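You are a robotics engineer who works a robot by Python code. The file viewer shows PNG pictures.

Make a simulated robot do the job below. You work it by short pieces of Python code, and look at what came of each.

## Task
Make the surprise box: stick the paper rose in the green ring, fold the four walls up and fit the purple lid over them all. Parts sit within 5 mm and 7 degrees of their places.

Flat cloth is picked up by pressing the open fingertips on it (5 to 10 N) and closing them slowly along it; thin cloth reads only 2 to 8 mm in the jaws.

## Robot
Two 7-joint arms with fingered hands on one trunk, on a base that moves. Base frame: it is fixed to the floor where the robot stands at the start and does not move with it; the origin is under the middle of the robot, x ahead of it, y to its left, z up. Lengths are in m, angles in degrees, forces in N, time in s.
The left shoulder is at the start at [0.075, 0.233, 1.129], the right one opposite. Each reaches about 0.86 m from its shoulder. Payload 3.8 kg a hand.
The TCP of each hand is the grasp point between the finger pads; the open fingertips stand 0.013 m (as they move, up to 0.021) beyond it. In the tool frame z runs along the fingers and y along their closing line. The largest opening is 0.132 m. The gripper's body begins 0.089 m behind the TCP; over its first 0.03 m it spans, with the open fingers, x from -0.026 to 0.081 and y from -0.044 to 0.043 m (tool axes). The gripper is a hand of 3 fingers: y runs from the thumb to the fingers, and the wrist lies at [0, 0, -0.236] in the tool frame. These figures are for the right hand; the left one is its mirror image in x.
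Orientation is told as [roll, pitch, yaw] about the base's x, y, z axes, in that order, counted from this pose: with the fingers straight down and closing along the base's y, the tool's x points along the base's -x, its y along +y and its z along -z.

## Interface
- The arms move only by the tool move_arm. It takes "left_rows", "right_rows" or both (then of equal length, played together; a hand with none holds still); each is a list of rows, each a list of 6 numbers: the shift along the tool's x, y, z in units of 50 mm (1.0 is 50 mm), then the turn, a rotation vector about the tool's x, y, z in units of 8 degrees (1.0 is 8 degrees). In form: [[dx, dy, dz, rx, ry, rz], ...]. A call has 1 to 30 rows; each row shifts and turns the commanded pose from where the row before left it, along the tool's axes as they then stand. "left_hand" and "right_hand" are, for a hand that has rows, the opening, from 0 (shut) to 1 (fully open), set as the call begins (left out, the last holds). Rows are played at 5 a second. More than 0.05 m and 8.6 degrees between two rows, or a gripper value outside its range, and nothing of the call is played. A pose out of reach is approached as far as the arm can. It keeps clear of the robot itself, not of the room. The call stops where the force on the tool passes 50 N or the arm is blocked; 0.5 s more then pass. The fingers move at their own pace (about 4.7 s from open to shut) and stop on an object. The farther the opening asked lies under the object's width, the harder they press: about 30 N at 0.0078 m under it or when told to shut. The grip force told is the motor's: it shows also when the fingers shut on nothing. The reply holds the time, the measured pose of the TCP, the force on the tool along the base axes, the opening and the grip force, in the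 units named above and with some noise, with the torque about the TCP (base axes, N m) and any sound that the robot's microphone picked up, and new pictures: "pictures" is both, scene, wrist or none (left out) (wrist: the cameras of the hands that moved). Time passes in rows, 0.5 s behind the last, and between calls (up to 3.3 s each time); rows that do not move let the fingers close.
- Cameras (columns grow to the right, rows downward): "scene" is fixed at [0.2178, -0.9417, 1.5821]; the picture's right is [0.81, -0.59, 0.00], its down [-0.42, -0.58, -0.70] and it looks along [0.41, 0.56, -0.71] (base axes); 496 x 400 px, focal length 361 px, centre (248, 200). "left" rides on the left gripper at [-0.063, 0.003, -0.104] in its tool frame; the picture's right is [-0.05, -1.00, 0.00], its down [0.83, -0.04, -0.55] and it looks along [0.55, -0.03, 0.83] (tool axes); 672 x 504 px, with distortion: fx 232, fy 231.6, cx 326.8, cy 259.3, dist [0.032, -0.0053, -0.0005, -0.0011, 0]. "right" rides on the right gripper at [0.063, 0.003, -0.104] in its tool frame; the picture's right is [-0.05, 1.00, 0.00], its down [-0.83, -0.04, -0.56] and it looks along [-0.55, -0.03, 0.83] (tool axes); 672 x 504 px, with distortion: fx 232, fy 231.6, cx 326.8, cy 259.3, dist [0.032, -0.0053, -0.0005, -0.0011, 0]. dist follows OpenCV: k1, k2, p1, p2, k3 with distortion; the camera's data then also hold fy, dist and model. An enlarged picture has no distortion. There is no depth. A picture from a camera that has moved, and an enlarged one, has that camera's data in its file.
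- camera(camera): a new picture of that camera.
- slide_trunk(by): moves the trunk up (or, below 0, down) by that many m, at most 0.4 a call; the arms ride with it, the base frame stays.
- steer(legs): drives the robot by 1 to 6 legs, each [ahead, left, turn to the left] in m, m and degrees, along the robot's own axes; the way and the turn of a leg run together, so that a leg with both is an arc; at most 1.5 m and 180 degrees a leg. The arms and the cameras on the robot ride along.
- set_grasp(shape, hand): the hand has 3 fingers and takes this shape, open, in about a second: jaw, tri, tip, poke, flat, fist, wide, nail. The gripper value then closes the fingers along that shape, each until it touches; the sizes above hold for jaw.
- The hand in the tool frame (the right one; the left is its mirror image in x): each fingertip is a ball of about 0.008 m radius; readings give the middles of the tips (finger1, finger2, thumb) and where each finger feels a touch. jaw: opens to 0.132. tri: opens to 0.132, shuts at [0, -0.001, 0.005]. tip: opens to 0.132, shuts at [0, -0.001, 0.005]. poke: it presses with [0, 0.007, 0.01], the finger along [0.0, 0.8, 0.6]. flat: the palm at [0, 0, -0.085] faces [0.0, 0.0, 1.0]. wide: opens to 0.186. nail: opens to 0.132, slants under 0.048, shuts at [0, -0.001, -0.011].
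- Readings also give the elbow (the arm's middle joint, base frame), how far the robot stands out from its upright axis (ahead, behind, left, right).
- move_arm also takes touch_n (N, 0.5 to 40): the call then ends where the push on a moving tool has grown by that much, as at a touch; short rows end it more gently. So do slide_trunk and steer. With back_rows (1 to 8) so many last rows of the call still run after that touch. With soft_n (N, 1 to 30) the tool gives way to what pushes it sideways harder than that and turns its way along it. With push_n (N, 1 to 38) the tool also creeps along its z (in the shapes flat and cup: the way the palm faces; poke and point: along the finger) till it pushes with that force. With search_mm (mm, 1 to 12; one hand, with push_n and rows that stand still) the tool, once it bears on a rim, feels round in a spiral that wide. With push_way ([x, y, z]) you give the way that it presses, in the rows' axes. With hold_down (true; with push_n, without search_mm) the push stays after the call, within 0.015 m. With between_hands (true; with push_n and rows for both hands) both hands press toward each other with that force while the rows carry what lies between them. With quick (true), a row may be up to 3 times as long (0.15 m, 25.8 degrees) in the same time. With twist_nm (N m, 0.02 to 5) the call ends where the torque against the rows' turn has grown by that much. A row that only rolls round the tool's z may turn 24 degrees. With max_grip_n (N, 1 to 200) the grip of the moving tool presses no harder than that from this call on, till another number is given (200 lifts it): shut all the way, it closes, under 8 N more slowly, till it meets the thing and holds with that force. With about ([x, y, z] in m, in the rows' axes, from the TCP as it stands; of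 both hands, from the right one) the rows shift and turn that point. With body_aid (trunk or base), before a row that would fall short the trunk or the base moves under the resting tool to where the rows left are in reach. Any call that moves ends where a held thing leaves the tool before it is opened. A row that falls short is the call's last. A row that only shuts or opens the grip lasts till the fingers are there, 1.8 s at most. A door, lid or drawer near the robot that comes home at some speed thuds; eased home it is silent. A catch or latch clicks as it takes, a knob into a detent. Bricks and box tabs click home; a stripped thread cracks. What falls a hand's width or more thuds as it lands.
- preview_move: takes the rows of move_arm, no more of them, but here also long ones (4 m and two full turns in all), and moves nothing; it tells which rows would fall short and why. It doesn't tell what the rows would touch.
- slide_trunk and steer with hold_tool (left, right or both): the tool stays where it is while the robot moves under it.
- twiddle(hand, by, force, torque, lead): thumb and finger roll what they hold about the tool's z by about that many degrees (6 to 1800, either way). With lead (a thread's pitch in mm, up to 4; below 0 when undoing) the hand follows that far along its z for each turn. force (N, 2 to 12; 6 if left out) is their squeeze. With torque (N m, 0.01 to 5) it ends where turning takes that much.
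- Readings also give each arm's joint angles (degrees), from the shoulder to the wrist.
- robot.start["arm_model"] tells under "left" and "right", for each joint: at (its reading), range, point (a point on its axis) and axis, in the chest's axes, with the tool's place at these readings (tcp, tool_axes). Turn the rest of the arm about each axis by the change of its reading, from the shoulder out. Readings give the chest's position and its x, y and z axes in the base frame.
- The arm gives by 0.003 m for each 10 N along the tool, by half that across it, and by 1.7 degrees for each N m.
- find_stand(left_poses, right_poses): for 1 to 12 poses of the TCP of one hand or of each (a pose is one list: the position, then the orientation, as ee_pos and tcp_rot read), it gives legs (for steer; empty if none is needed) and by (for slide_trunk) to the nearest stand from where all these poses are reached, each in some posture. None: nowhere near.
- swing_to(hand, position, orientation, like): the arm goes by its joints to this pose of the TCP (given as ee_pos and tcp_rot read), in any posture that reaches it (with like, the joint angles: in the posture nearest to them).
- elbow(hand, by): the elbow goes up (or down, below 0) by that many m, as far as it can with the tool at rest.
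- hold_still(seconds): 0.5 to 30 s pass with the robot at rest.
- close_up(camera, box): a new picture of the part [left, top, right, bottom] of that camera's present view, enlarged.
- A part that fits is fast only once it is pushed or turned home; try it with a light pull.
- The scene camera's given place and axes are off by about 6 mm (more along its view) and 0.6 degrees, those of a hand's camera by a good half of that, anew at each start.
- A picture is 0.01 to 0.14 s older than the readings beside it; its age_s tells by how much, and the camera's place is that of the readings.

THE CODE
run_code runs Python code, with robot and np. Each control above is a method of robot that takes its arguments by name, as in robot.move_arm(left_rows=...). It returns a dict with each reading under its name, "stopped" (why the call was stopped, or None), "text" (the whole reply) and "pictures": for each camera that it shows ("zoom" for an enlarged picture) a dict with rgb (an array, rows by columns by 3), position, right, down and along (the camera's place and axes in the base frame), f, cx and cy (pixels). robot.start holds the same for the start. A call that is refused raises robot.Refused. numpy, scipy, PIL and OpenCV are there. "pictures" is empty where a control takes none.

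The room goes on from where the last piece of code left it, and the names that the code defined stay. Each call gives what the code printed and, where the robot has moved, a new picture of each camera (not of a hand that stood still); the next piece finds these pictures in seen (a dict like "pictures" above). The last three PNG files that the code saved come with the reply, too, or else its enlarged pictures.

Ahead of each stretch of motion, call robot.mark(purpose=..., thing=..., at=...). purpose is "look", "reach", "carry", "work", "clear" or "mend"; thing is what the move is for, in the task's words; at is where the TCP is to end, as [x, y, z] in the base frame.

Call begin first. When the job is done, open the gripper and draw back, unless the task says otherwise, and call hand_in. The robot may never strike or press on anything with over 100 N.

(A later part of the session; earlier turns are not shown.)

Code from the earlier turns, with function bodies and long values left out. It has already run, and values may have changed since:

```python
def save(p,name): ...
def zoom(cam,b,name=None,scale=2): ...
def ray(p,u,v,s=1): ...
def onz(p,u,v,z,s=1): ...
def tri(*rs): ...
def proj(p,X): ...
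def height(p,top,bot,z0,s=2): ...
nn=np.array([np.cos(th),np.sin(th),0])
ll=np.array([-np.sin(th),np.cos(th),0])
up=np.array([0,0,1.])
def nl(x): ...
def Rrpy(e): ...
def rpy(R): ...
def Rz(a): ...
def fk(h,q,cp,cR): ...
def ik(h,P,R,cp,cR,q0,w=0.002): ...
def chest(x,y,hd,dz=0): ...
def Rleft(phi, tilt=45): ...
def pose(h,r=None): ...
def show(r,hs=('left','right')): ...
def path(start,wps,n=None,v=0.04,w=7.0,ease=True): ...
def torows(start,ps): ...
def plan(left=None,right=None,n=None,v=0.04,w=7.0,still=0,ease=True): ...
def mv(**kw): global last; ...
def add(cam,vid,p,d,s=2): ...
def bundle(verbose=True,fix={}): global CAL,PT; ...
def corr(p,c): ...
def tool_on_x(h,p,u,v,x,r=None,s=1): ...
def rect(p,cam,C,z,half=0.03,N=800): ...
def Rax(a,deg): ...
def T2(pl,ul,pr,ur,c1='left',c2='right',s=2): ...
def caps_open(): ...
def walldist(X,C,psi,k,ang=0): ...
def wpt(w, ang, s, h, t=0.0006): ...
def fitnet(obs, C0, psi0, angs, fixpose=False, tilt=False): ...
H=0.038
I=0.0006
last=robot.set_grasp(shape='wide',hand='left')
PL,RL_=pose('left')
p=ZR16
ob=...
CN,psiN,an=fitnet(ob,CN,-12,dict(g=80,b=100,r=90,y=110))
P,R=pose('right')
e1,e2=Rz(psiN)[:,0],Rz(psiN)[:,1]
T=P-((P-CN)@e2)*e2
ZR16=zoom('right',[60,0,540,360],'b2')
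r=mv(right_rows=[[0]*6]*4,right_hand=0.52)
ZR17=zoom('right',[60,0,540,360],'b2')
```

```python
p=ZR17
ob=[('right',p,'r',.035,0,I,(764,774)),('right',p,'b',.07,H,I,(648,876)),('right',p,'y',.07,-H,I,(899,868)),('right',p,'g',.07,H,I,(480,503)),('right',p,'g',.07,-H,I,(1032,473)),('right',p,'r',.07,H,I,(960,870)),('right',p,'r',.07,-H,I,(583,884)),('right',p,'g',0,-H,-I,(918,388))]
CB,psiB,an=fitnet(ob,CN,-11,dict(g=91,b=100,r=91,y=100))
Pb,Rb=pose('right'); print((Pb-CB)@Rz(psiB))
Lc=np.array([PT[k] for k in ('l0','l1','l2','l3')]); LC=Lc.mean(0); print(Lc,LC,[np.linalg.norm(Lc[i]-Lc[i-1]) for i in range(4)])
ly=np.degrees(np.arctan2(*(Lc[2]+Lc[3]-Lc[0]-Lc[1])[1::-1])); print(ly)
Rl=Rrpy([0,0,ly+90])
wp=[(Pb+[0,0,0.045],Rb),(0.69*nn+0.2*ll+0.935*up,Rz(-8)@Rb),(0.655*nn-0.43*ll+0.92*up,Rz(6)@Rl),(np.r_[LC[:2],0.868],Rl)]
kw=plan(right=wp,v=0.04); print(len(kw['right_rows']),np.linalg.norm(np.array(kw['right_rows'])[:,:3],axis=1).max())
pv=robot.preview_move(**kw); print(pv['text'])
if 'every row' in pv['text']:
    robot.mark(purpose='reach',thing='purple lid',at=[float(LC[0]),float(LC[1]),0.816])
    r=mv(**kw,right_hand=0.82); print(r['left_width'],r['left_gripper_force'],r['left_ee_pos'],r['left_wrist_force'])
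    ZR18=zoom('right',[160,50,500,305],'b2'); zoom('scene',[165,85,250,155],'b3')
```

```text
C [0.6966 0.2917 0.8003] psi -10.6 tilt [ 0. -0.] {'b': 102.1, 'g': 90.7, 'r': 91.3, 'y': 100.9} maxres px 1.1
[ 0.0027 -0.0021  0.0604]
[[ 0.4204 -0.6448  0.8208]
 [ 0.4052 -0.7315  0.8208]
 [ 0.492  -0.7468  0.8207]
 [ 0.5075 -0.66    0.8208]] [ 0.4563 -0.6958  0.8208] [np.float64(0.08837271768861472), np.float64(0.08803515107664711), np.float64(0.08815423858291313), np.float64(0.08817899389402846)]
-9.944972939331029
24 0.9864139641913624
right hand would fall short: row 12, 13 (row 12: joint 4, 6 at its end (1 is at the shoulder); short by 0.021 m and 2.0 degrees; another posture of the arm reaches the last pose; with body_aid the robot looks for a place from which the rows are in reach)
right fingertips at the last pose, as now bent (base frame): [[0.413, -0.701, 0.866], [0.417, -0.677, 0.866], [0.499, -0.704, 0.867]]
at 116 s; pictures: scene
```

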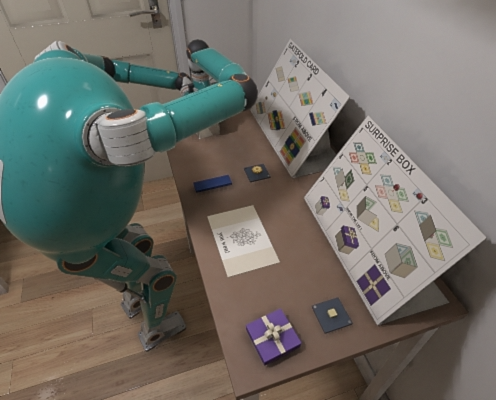

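```python
wp=[(Pb+[0,0,0.045],Rb),(0.705*nn+0.2*ll+0.925*up,Rz(-8)@Rb),(0.735*nn-0.13*ll+0.915*up,Rz(-48)@Rb),(0.67*nn-0.44*ll+0.905*up,Rz(6)@Rl),(np.r_[LC[:2],0.868],Rl)]
kw=plan(right=wp,v=0.04); print(len(kw['right_rows']),np.linalg.norm(np.array(kw['right_rows'])[:,:3],axis=1).max())
pv=robot.preview_move(**kw); print(pv['text'])
if 'every row' in pv['text']:
    robot.mark(purpose='reach',thing='purple lid',at=[float(LC[0]),float(LC[1]),0.816])
    r=mv(**kw,right_hand=0.82); print(r['left_width'],r['left_gripper_force'],r['left_ee_pos'],r['left_wrist_force'])
    ZR18=zoom('right',[160,50,500,305],'b2'); zoom('scene',[165,85,250,155],'b3')
```

```text
24 1.0025554879729028
every row is in reach
right fingertips at the last pose, as now bent (base frame): [[0.413, -0.7, 0.866], [0.417, -0.677, 0.866], [0.499, -0.703, 0.867]]
Traceback (most recent call last):
  File "code68", line 6, in <module>
    r=mv(**kw,right_hand=0.82); print(r['left_width'],r['left_gripper_force'],r['left_ee_pos'],r['left_wrist_force'])
  File "code8", line 34, in mv
    r=robot.move_arm(**kw); last=r; show(r,[h for h in ('left','right') if h+'_rows' in kw]); return r
Refused: row 4 steps farther than a row can; nothing moved
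at 116 s; pictures: scene
```

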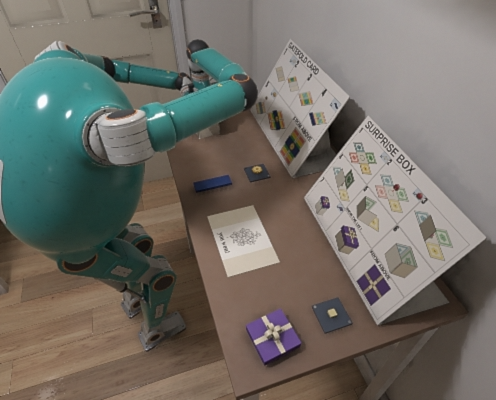

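```python
kw=plan(right=wp,v=0.04,n=27)
r=mv(**kw,right_hand=0.82); print(r['left_width'],r['left_gripper_force'],r['left_ee_pos'],r['left_wrist_force'])
ZR18=zoom('right',[160,50,500,305],'b2'); ZS18=zoom('scene',[165,85,250,155],'b3')
```

```text
t 122.0 stopped None
  right [0.4562, -0.6972, 0.8726] [0.3, 0.2, 80.4] F [-1.0, -0.3, -0.5] M [-0.02, -0.01, -0.01] w 0.106 g 0.1
  extra {'left_touch': [[-0.0124, 0.0371, 0.0039], [0.0106, 0.036, 0.0048], [-0.0001, -0.0442, 0.0043]], "right joints allow a turn about the tool's z of": [270.0, -150.0]}
0.073 14.2 [0.7542, 0.0856, 0.8268] [0.2, -0.8, 0.7]
at 122 s; pictures: scene, right, b2.png, b3.png
```

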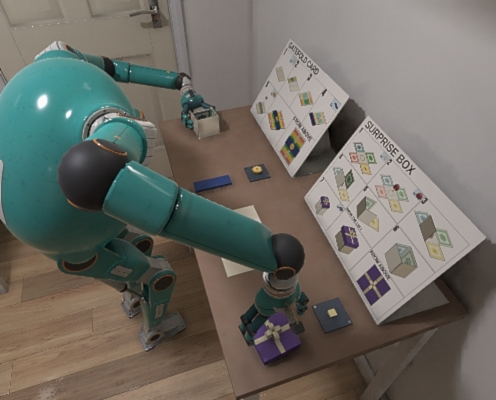

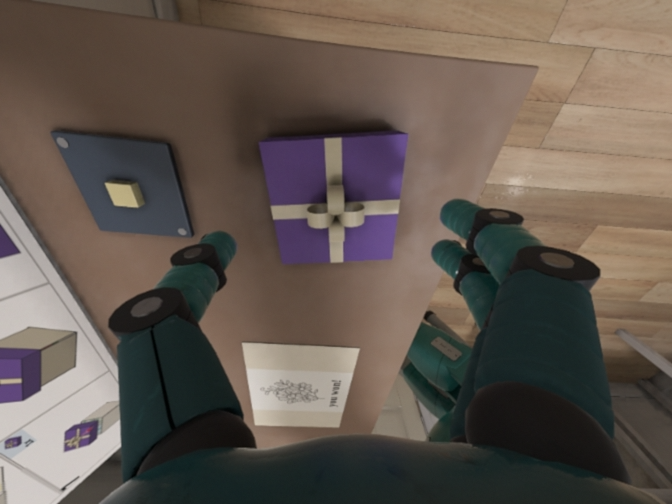

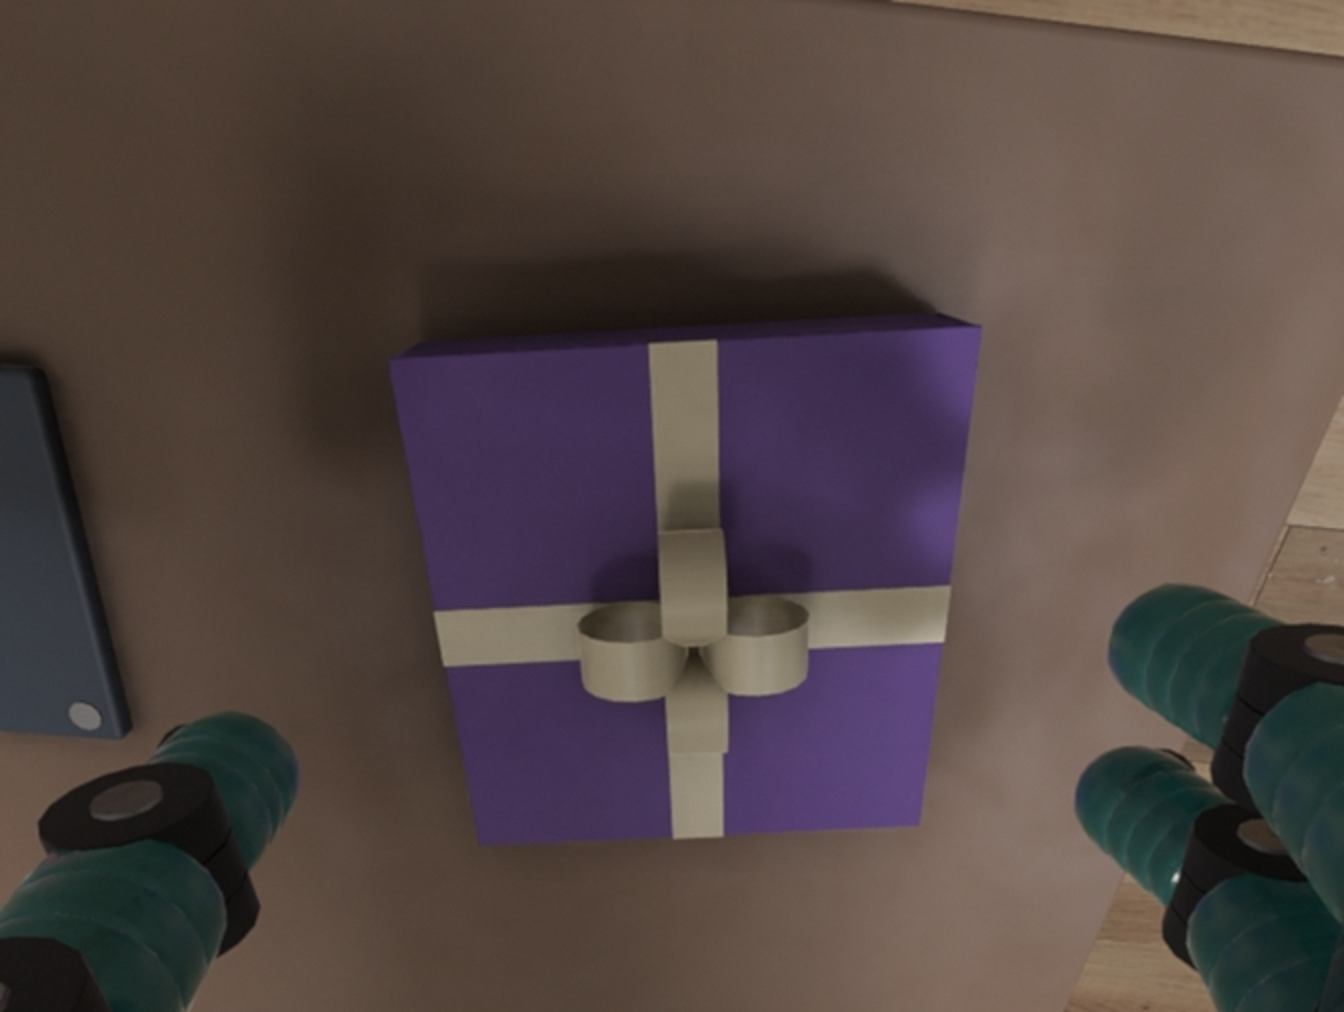

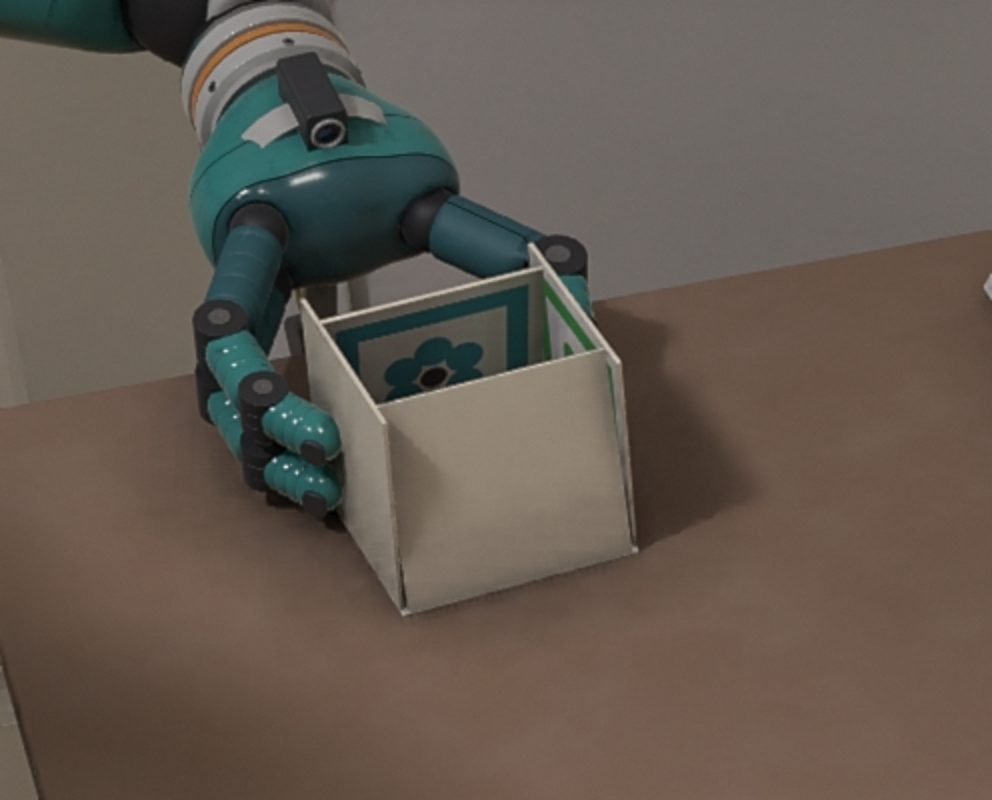

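```python
q=corr(ZR18,CAL['right'])
Lc=np.array([onz(q,*u,0.8208,2) for u in [(920,825),(981,326),(390,359),(478,845)]]); LC=Lc.mean(0); ly=np.degrees(np.arctan2(*(Lc[2]+Lc[3]-Lc[0]-Lc[1])[1::-1]))
print(LC,ly,[np.linalg.norm(Lc[i]-Lc[i-1]) for i in range(4)])
Rl=Rrpy([0,0,ly+90]); G=np.r_[LC[:2],0.8165]
r=mv(**plan(right=[(G,Rl)],n=5),right_hand=0.77)
if abs(r['right_wrist_force'][2])<2.5:
    r=mv(right_rows=[[0]*6]*4,right_hand=0.55,max_grip_n=8); print(r['right_fingertips'])
ZR19=zoom('right',[140,90,540,390],'b2'); r19=last
```

```text
[ 0.4558 -0.696   0.8208] -9.91379768527729 [np.float64(0.08871468595814458), np.float64(0.08824382152699839), np.float64(0.08785491413060452), np.float64(0.08835712050212532)]
t 123.4 stopped None
  right [0.4559, -0.6952, 0.8163] [0.2, 0.1, 79.9] F [-0.8, 0.3, -0.6] M [0.01, 0.02, 0.0] w 0.1004 g 0.1
  extra {'left_touch': [[-0.0123, 0.0377, 0.0036], [0.0107, 0.0357, 0.0049], [-0.0004, -0.044, 0.0036]], "right joints allow a turn about the tool's z of": [280.0, -150.0]}
t 125.0 stopped None
  right [0.456, -0.6949, 0.8166] [-0.1, -0.3, 79.8] F [-0.2, -0.7, 0.7] M [0.01, -0.05, 0.01] w 0.0829 g 7.7
  extra {'left_mean force': [-0.04, -0.13, 0.43], 'left_touch': [[-0.0123, 0.0366, 0.0044], [0.011, 0.0359, 0.0051], [0.0001, -0.0438, 0.004]], 'right_mean force': [0.15, -0.06, 0.13], 'right_touch': [[0.012, 0.043, 0.0047], [-0.0126, 0.0429, 0.0054], [0.0004, -0.0467, 0.0039]], "right joints allow a turn about the tool's z of": [280.0, -150.0]}
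[[0.0117, 0.049, 0.0049], [-0.0119, 0.0494, 0.0049], [0.0005, -0.0513, 0.0041]]
at 125 s; pictures: scene, right, b2.png
```

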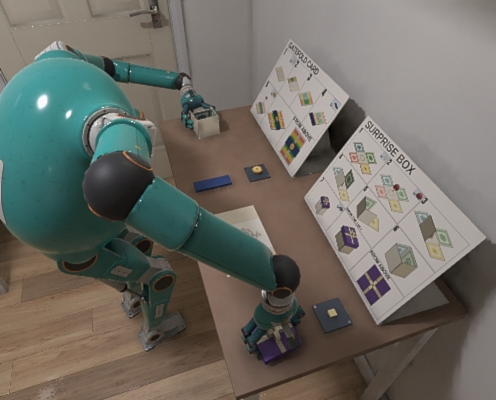

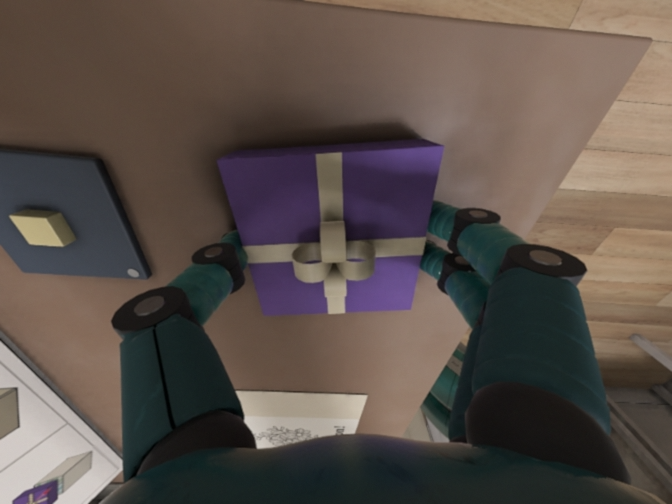

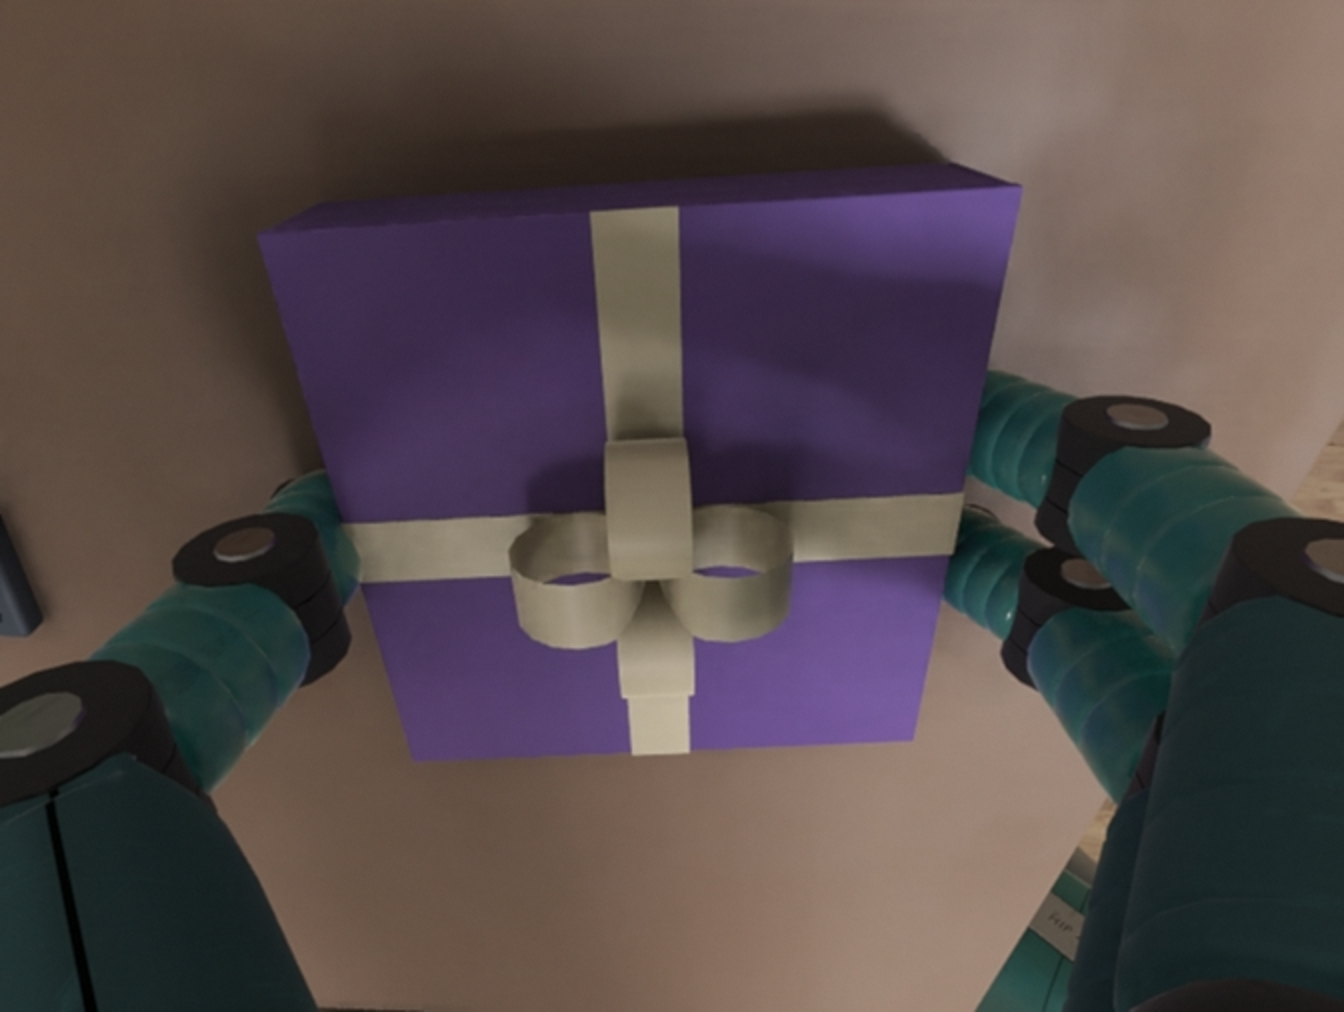

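```python
P,R=pose('right'); Rb2=Rrpy([0,0,psiB+180])
wp=[(P+[0,0,0.045],R),(0.675*nn-0.42*ll+0.91*up,Rz(8)@Rl),(0.735*nn-0.13*ll+0.92*up,Rz(-48)@Rb2),(0.705*nn+0.2*ll+0.93*up,Rz(-8)@Rb2),(np.r_[CB[:2],0.908],Rb2)]
kw=plan(right=wp,n=28); print(np.linalg.norm(np.array(kw['right_rows'])[:,:3],axis=1).max())
pv=robot.preview_move(**kw); print(pv['text'])
if 'every row' in pv['text']:
    robot.mark(purpose='carry',thing='purple lid',at=[float(CB[0]),float(CB[1]),0.867])
    r=mv(**kw); print(r['left_width'],r['left_gripper_force'],r['left_ee_pos'],r['left_wrist_force'])
    ZR20=zoom('right',[140,90,540,390],'b2'); ZL20=zoom('left',[210,240,450,420],'b3'); zoom('scene',[165,85,250,155],'b1')
```

```text
0.839535126080222
every row is in reach
right fingertips at the last pose, as now bent (base frame): [[0.755, 0.015, 0.898], [0.732, 0.019, 0.898], [0.762, 0.116, 0.899]]
t 131.0 stopped None
  right [0.7516, 0.0644, 0.9032] [0.1, 0.1, 169.4] F [-1.2, -0.4, -0.6] M [0.03, -0.01, 0.0] w 0.0828 g 7.6
  extra {'left_touch': [[-0.0125, 0.0375, 0.0043], [0.0109, 0.0353, 0.0052], [-0.0002, -0.0443, 0.0041]], 'right_touch': [[0.0119, 0.043, 0.0052], [-0.0119, 0.043, 0.0051], [-0.0001, -0.0461, 0.0038]], "right joints allow a turn about the tool's z of": [170.0, -180.0]}
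0.073 14.2 [0.7542, 0.0856, 0.8268] [0.2, 0.7, 0.8]
at 131 s; pictures: scene, right, b2.png, b3.png, b1.png
```

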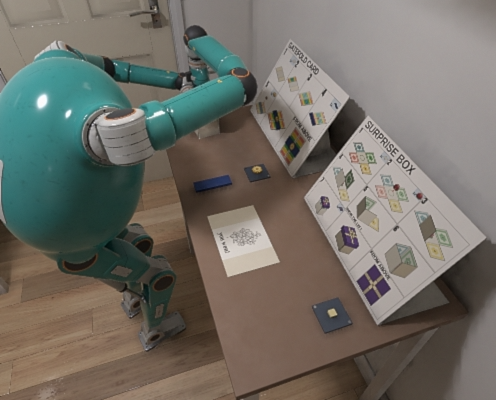

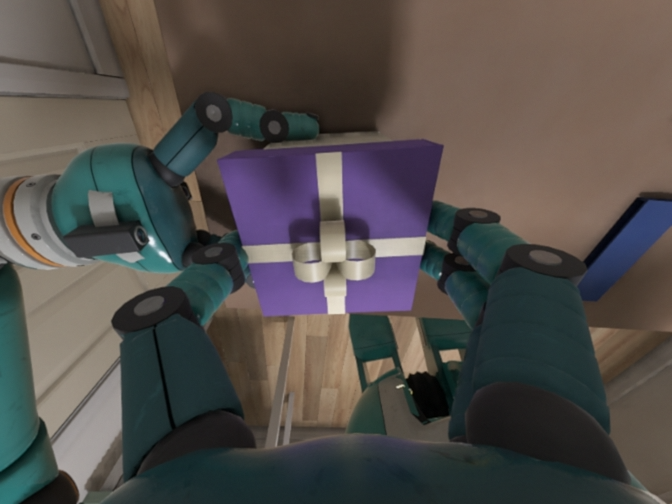

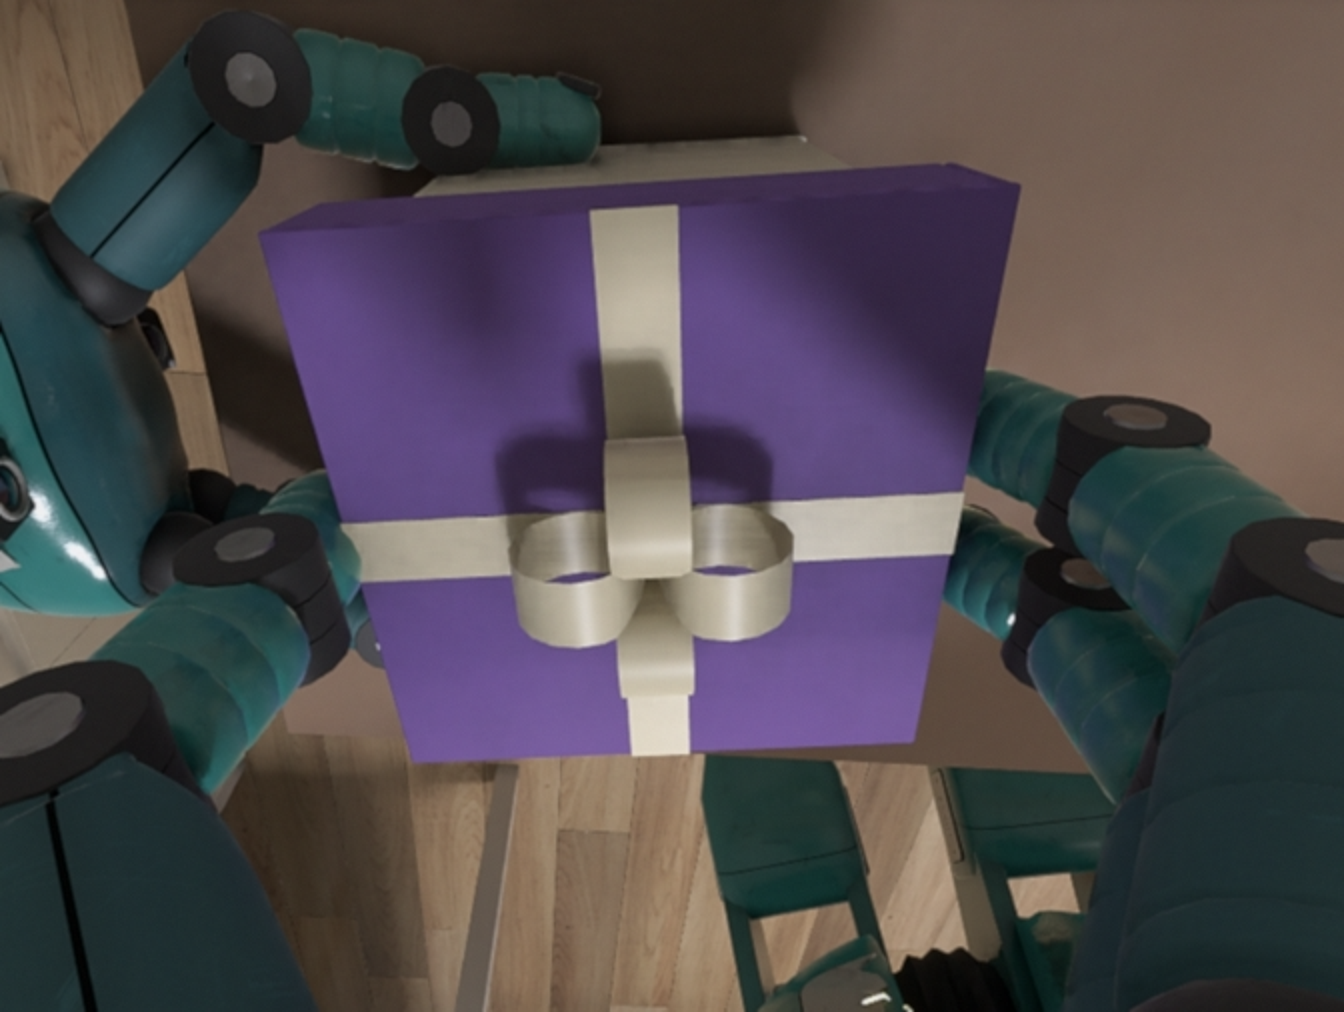

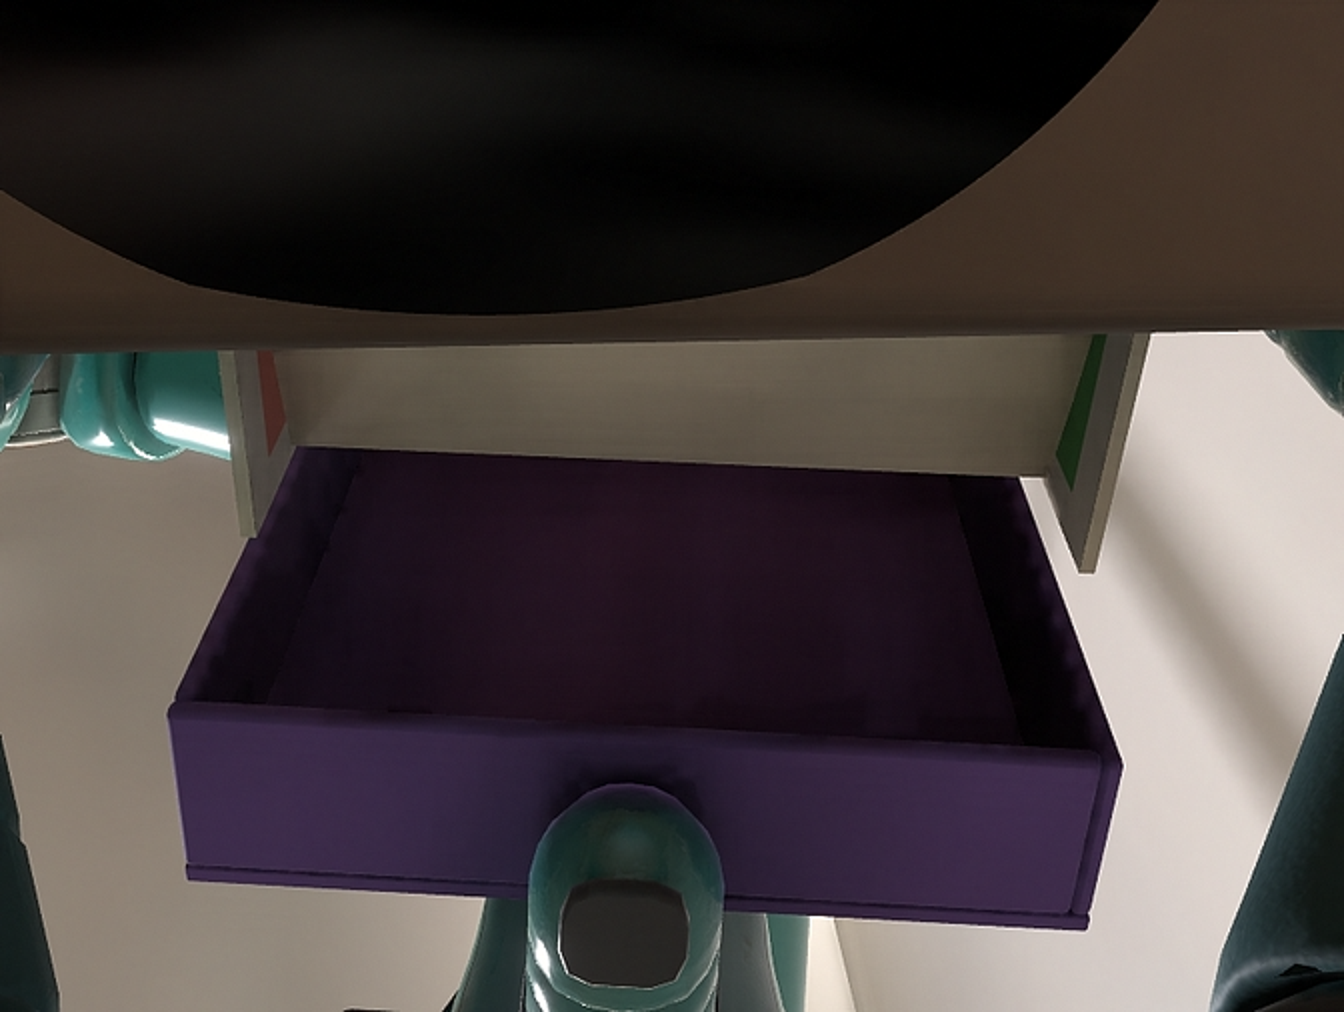

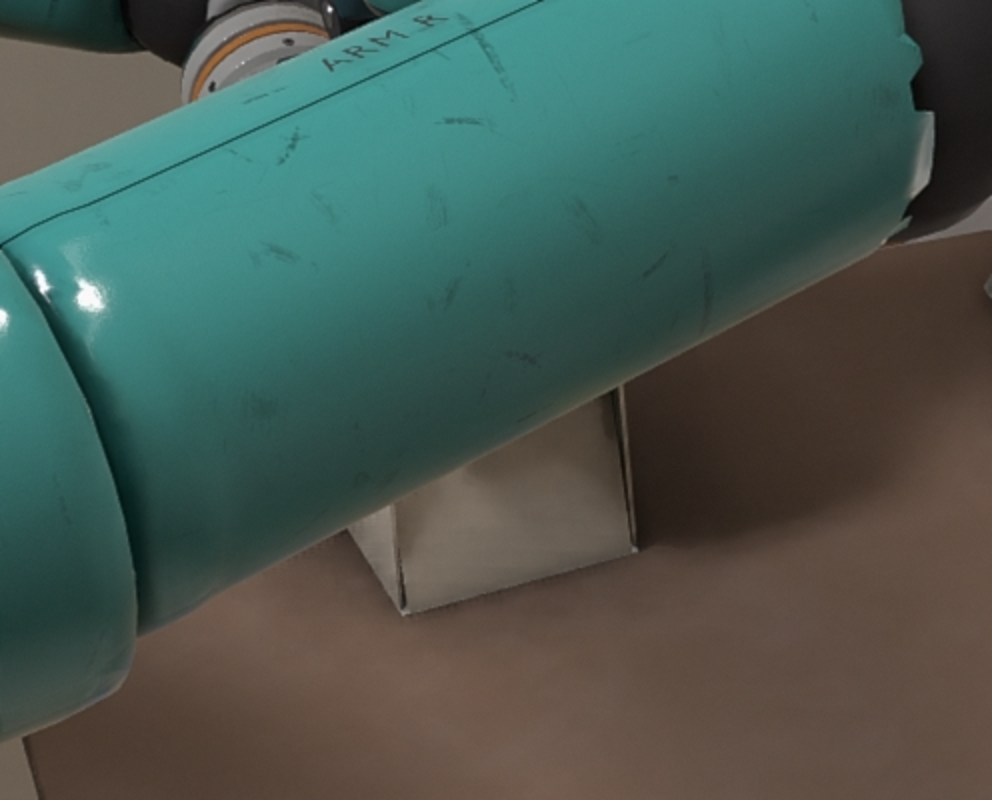

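```python
RB=Rz(psiB); P,R=pose('right'); q=corr(ZR20,CAL['right']); ql=corr(ZL20,CAL['left'])
Lc=np.array([onz(q,*u,P[2]+0.0044,2) for u in [(914,741),(1020,185),(260,234),(412,762)]]); print('lid',(Lc-CB)@RB,(Lc.mean(0)-CB)@RB)
print('base corner',(onz(q,806,136,0.8003,2)-CB)@RB)
def onplane(p,u,v,X,nv,s=2):
    o,d=ray(p,u,v,s); return o+d*((X-o)@nv)/(d@nv)
e2=RB[:,1]
print('walls',[(onplane(ql,*u,CB+0.038*e2,e2)-CB)@RB for u in [(242,537),(1095,573)]])
for y in (0.044,0.046): print('lid',[(onplane(ql,*u,CB+y*e2,e2)-CB)@RB for u in [(167,706),(1124,758),(187,880),(1087,931)]])
```

```text
lid [[-0.0449 -0.0443  0.1073]
 [ 0.044  -0.0434  0.1073]
 [ 0.0434  0.0447  0.1073]
 [-0.0452  0.0448  0.1073]] [-0.0007  0.0005  0.1073]
base corner [ 0.0403 -0.0398 -0.    ]
walls [array([-0.0386,  0.038 ,  0.0695]), array([0.0384, 0.038 , 0.0682])]
lid [array([-0.0445,  0.044 ,  0.084 ]), array([0.042 , 0.044 , 0.0837]), array([-0.0447,  0.044 ,  0.1063]), array([0.0425, 0.044 , 0.1061])]
lid [array([-0.0436,  0.046 ,  0.0818]), array([0.041 , 0.046 , 0.0815]), array([-0.0437,  0.046 ,  0.1037]), array([0.0415, 0.046 , 0.1035])]
at 131 s; pictures: none, as the robot has not moved
```

```python
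T=P+0.0009*RB[:,0]-0.0003*e2
robot.mark(purpose='carry',thing='purple lid',at=[float(T[0]),float(T[1]),0.867])
rows=torows((P,R),[(T-[0,0,d],Rb2) for d in (0.004,0.009,0.014,0.019,0.024,0.028,0.031,0.0335,0.0355,0.037,0.0385)])
r=mv(right_rows=rows,touch_n=3); print(r['left_width'],r['left_gripper_force'],r['left_wrist_force'])
ZR20=zoom('right',[140,90,540,390],'b2'); ZL20=zoom('left',[210,240,450,420],'b3'); zoom('scene',[165,85,250,155],'b1')
```

```text
t 134.1 stopped stopped in row 11 (right hand): the force on the tool changed by as much as was asked; the commanded pose now lies on the row's line, as far along as the tool got
  right [0.7531, 0.0659, 0.8658] [-0.1, 0.1, 169.4] F [-0.5, 0.2, 0.8] M [0.01, 0.04, 0.0] w 0.0828 g 8.0
  extra {'left_touch': [[-0.0121, 0.0367, 0.0048], [0.0107, 0.0354, 0.004], [-0.0002, -0.0443, 0.0041]], 'right_touch': [[0.0121, 0.0432, 0.0048], [-0.0117, 0.0427, 0.0045], [0.0002, -0.0466, 0.0043]], "right joints allow a turn about the tool's z of": [170.0, -170.0], 'stopped in row 11 (right hand)': "the force on the tool changed by as much as was asked; the commanded pose now lies on the row's line, as far along as the tool got"}
0.0729 13.4 [0.4, 0.3, 0.4]
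at 134 s; pictures: scene, right, b2.png, b3.png, b1.png
```

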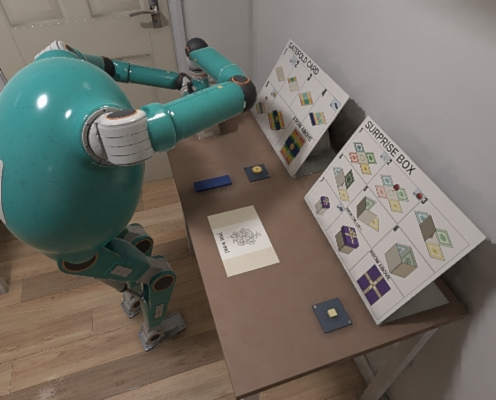

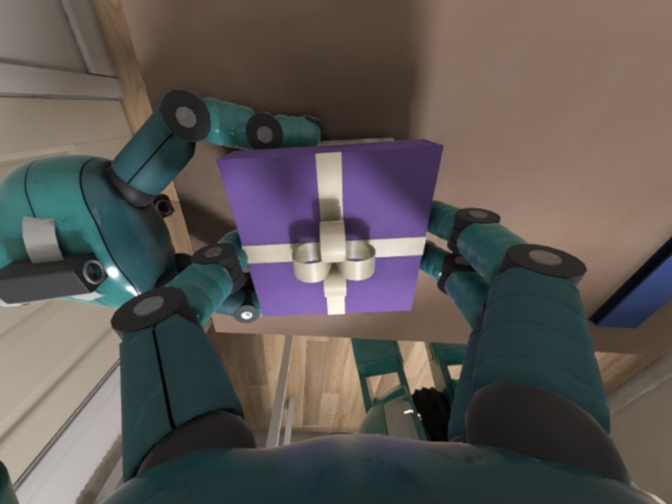

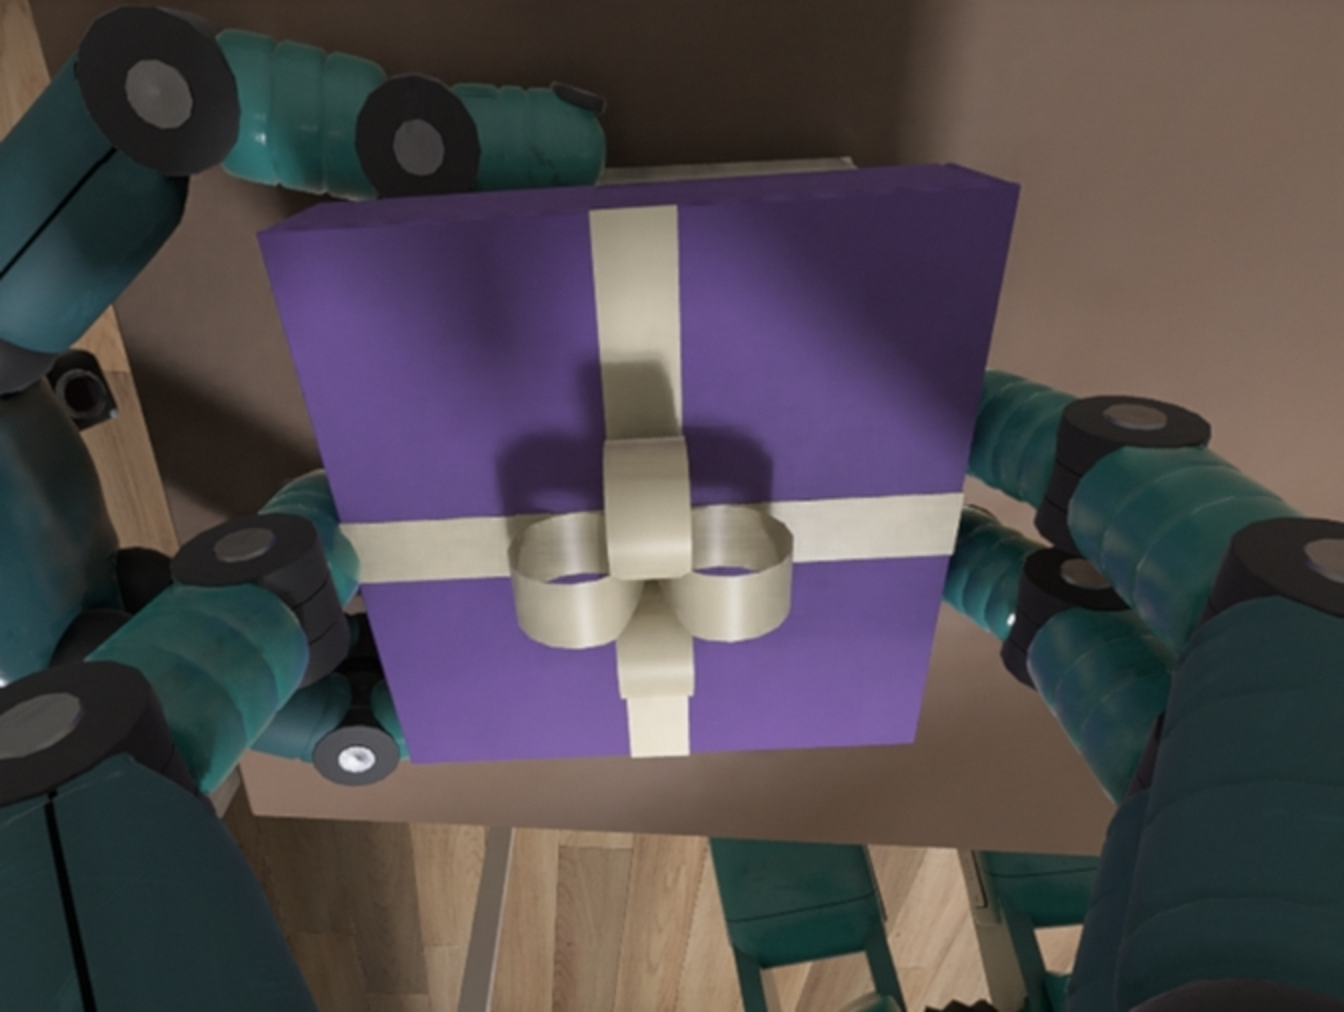

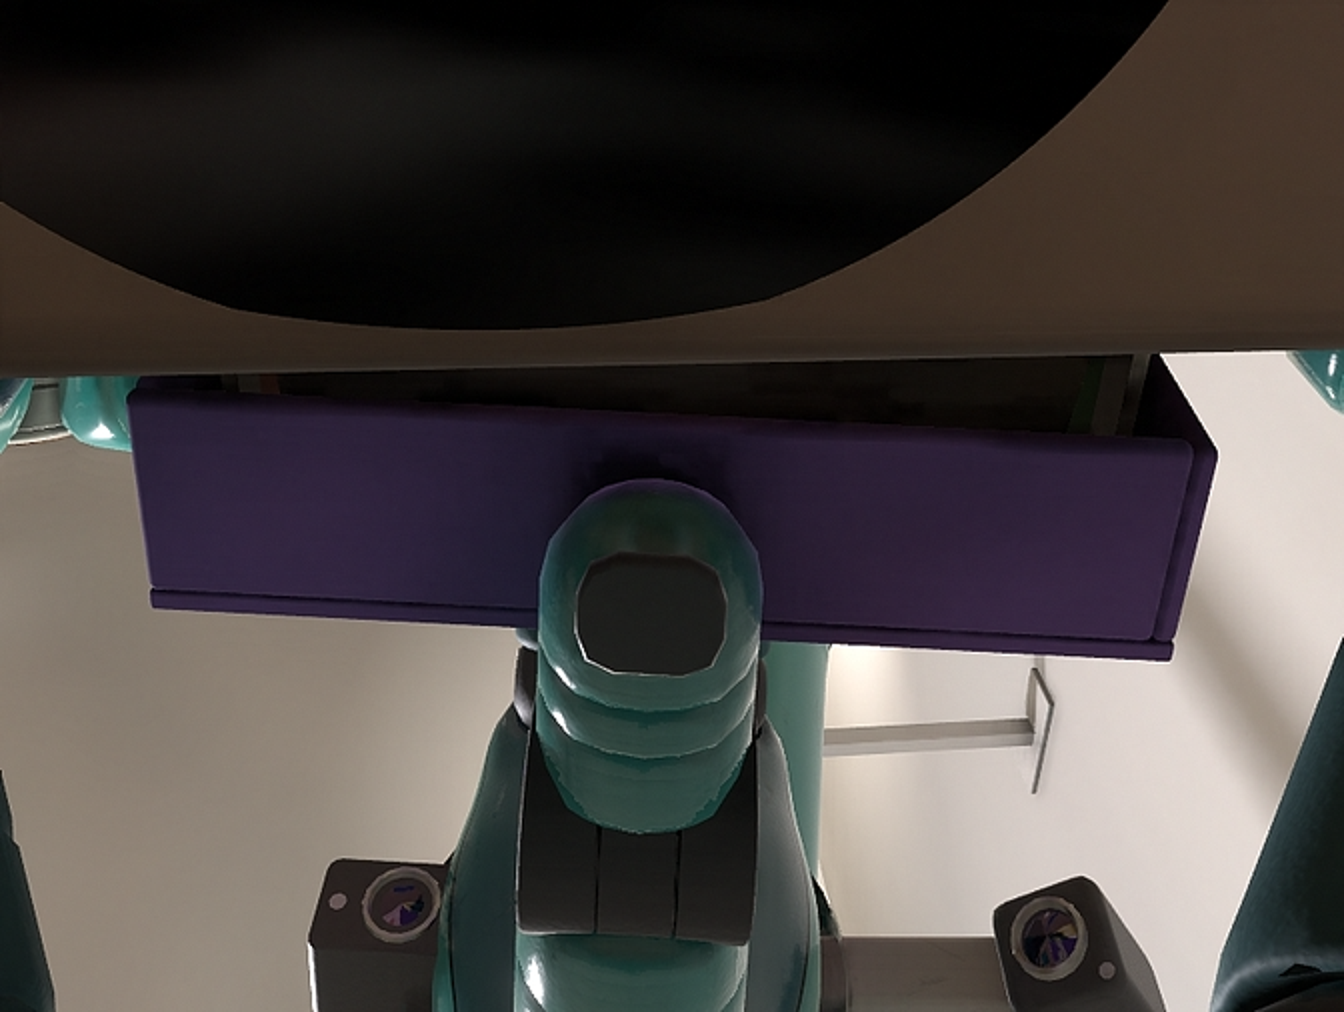

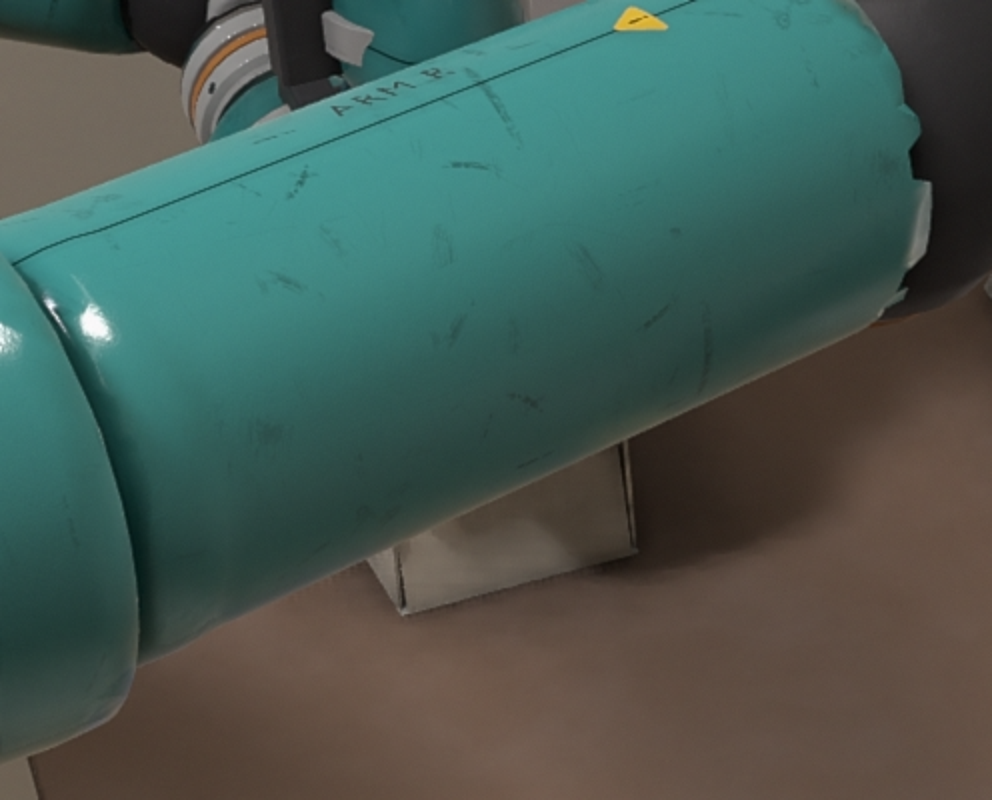

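```python
PL,RL_=pose('left'); Lw=PL+0.14*e2+[0,0,0.045]
robot.mark(purpose='clear',thing='box walls',at=Lw.tolist())
kw=plan(left=[(PL+0.06*e2+[0,0,0.003],RL_),(Lw,Rleft(psiB-90,32))],n=8); kw['left_rows']=[[0]*6]*4+kw['left_rows']
r=mv(**kw,left_hand=0.72); print(r['right_wrist_force'],r['right_ee_pos'])
ZL21=zoom('left',[230,130,430,280],'b2')
robot.mark(purpose='work',thing='purple lid (press home)',at=pose('right')[0].tolist())
r=mv(right_rows=[[0]*6]*8,push_n=6)
ZL22=zoom('left',[230,130,430,280],'b3'); zoom('scene',[165,85,250,155],'b1')
```

```text
t 138.1 stopped None
  left [0.7787, 0.2219, 0.8719] [-0.2, 58.1, 79.1] F [-0.1, 0.0, -1.1] M [0.05, 0.0, 0.03] w 0.133 g 0.0
  extra {'right_touch': [[0.0119, 0.0426, 0.0052], [-0.0117, 0.0429, 0.0053], [0.0002, -0.0461, 0.0038]], "left joints allow a turn about the tool's z of": [180.0, -190.0]}
[-0.3, -0.6, 1.2] [0.753, 0.0658, 0.8657]
t 139.8 stopped None
  right [0.7529, 0.0649, 0.8654] [0.1, 0.0, 169.5] F [-0.4, -0.3, 5.8] M [-0.04, -0.01, -0.03] w 0.0827 g 7.8
  extra {'left_mean force': [-0.07, -0.1, -0.01], 'right_mean force': [0.12, -0.47, 4.88], 'right_touch': [[0.0125, 0.0428, 0.0049], [-0.0125, 0.0431, 0.0054], [0.0003, -0.0458, 0.0041]], "right joints allow a turn about the tool's z of": [170.0, -170.0]}
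at 140 s; pictures: scene, left, b2.png, b3.png, b1.png
```

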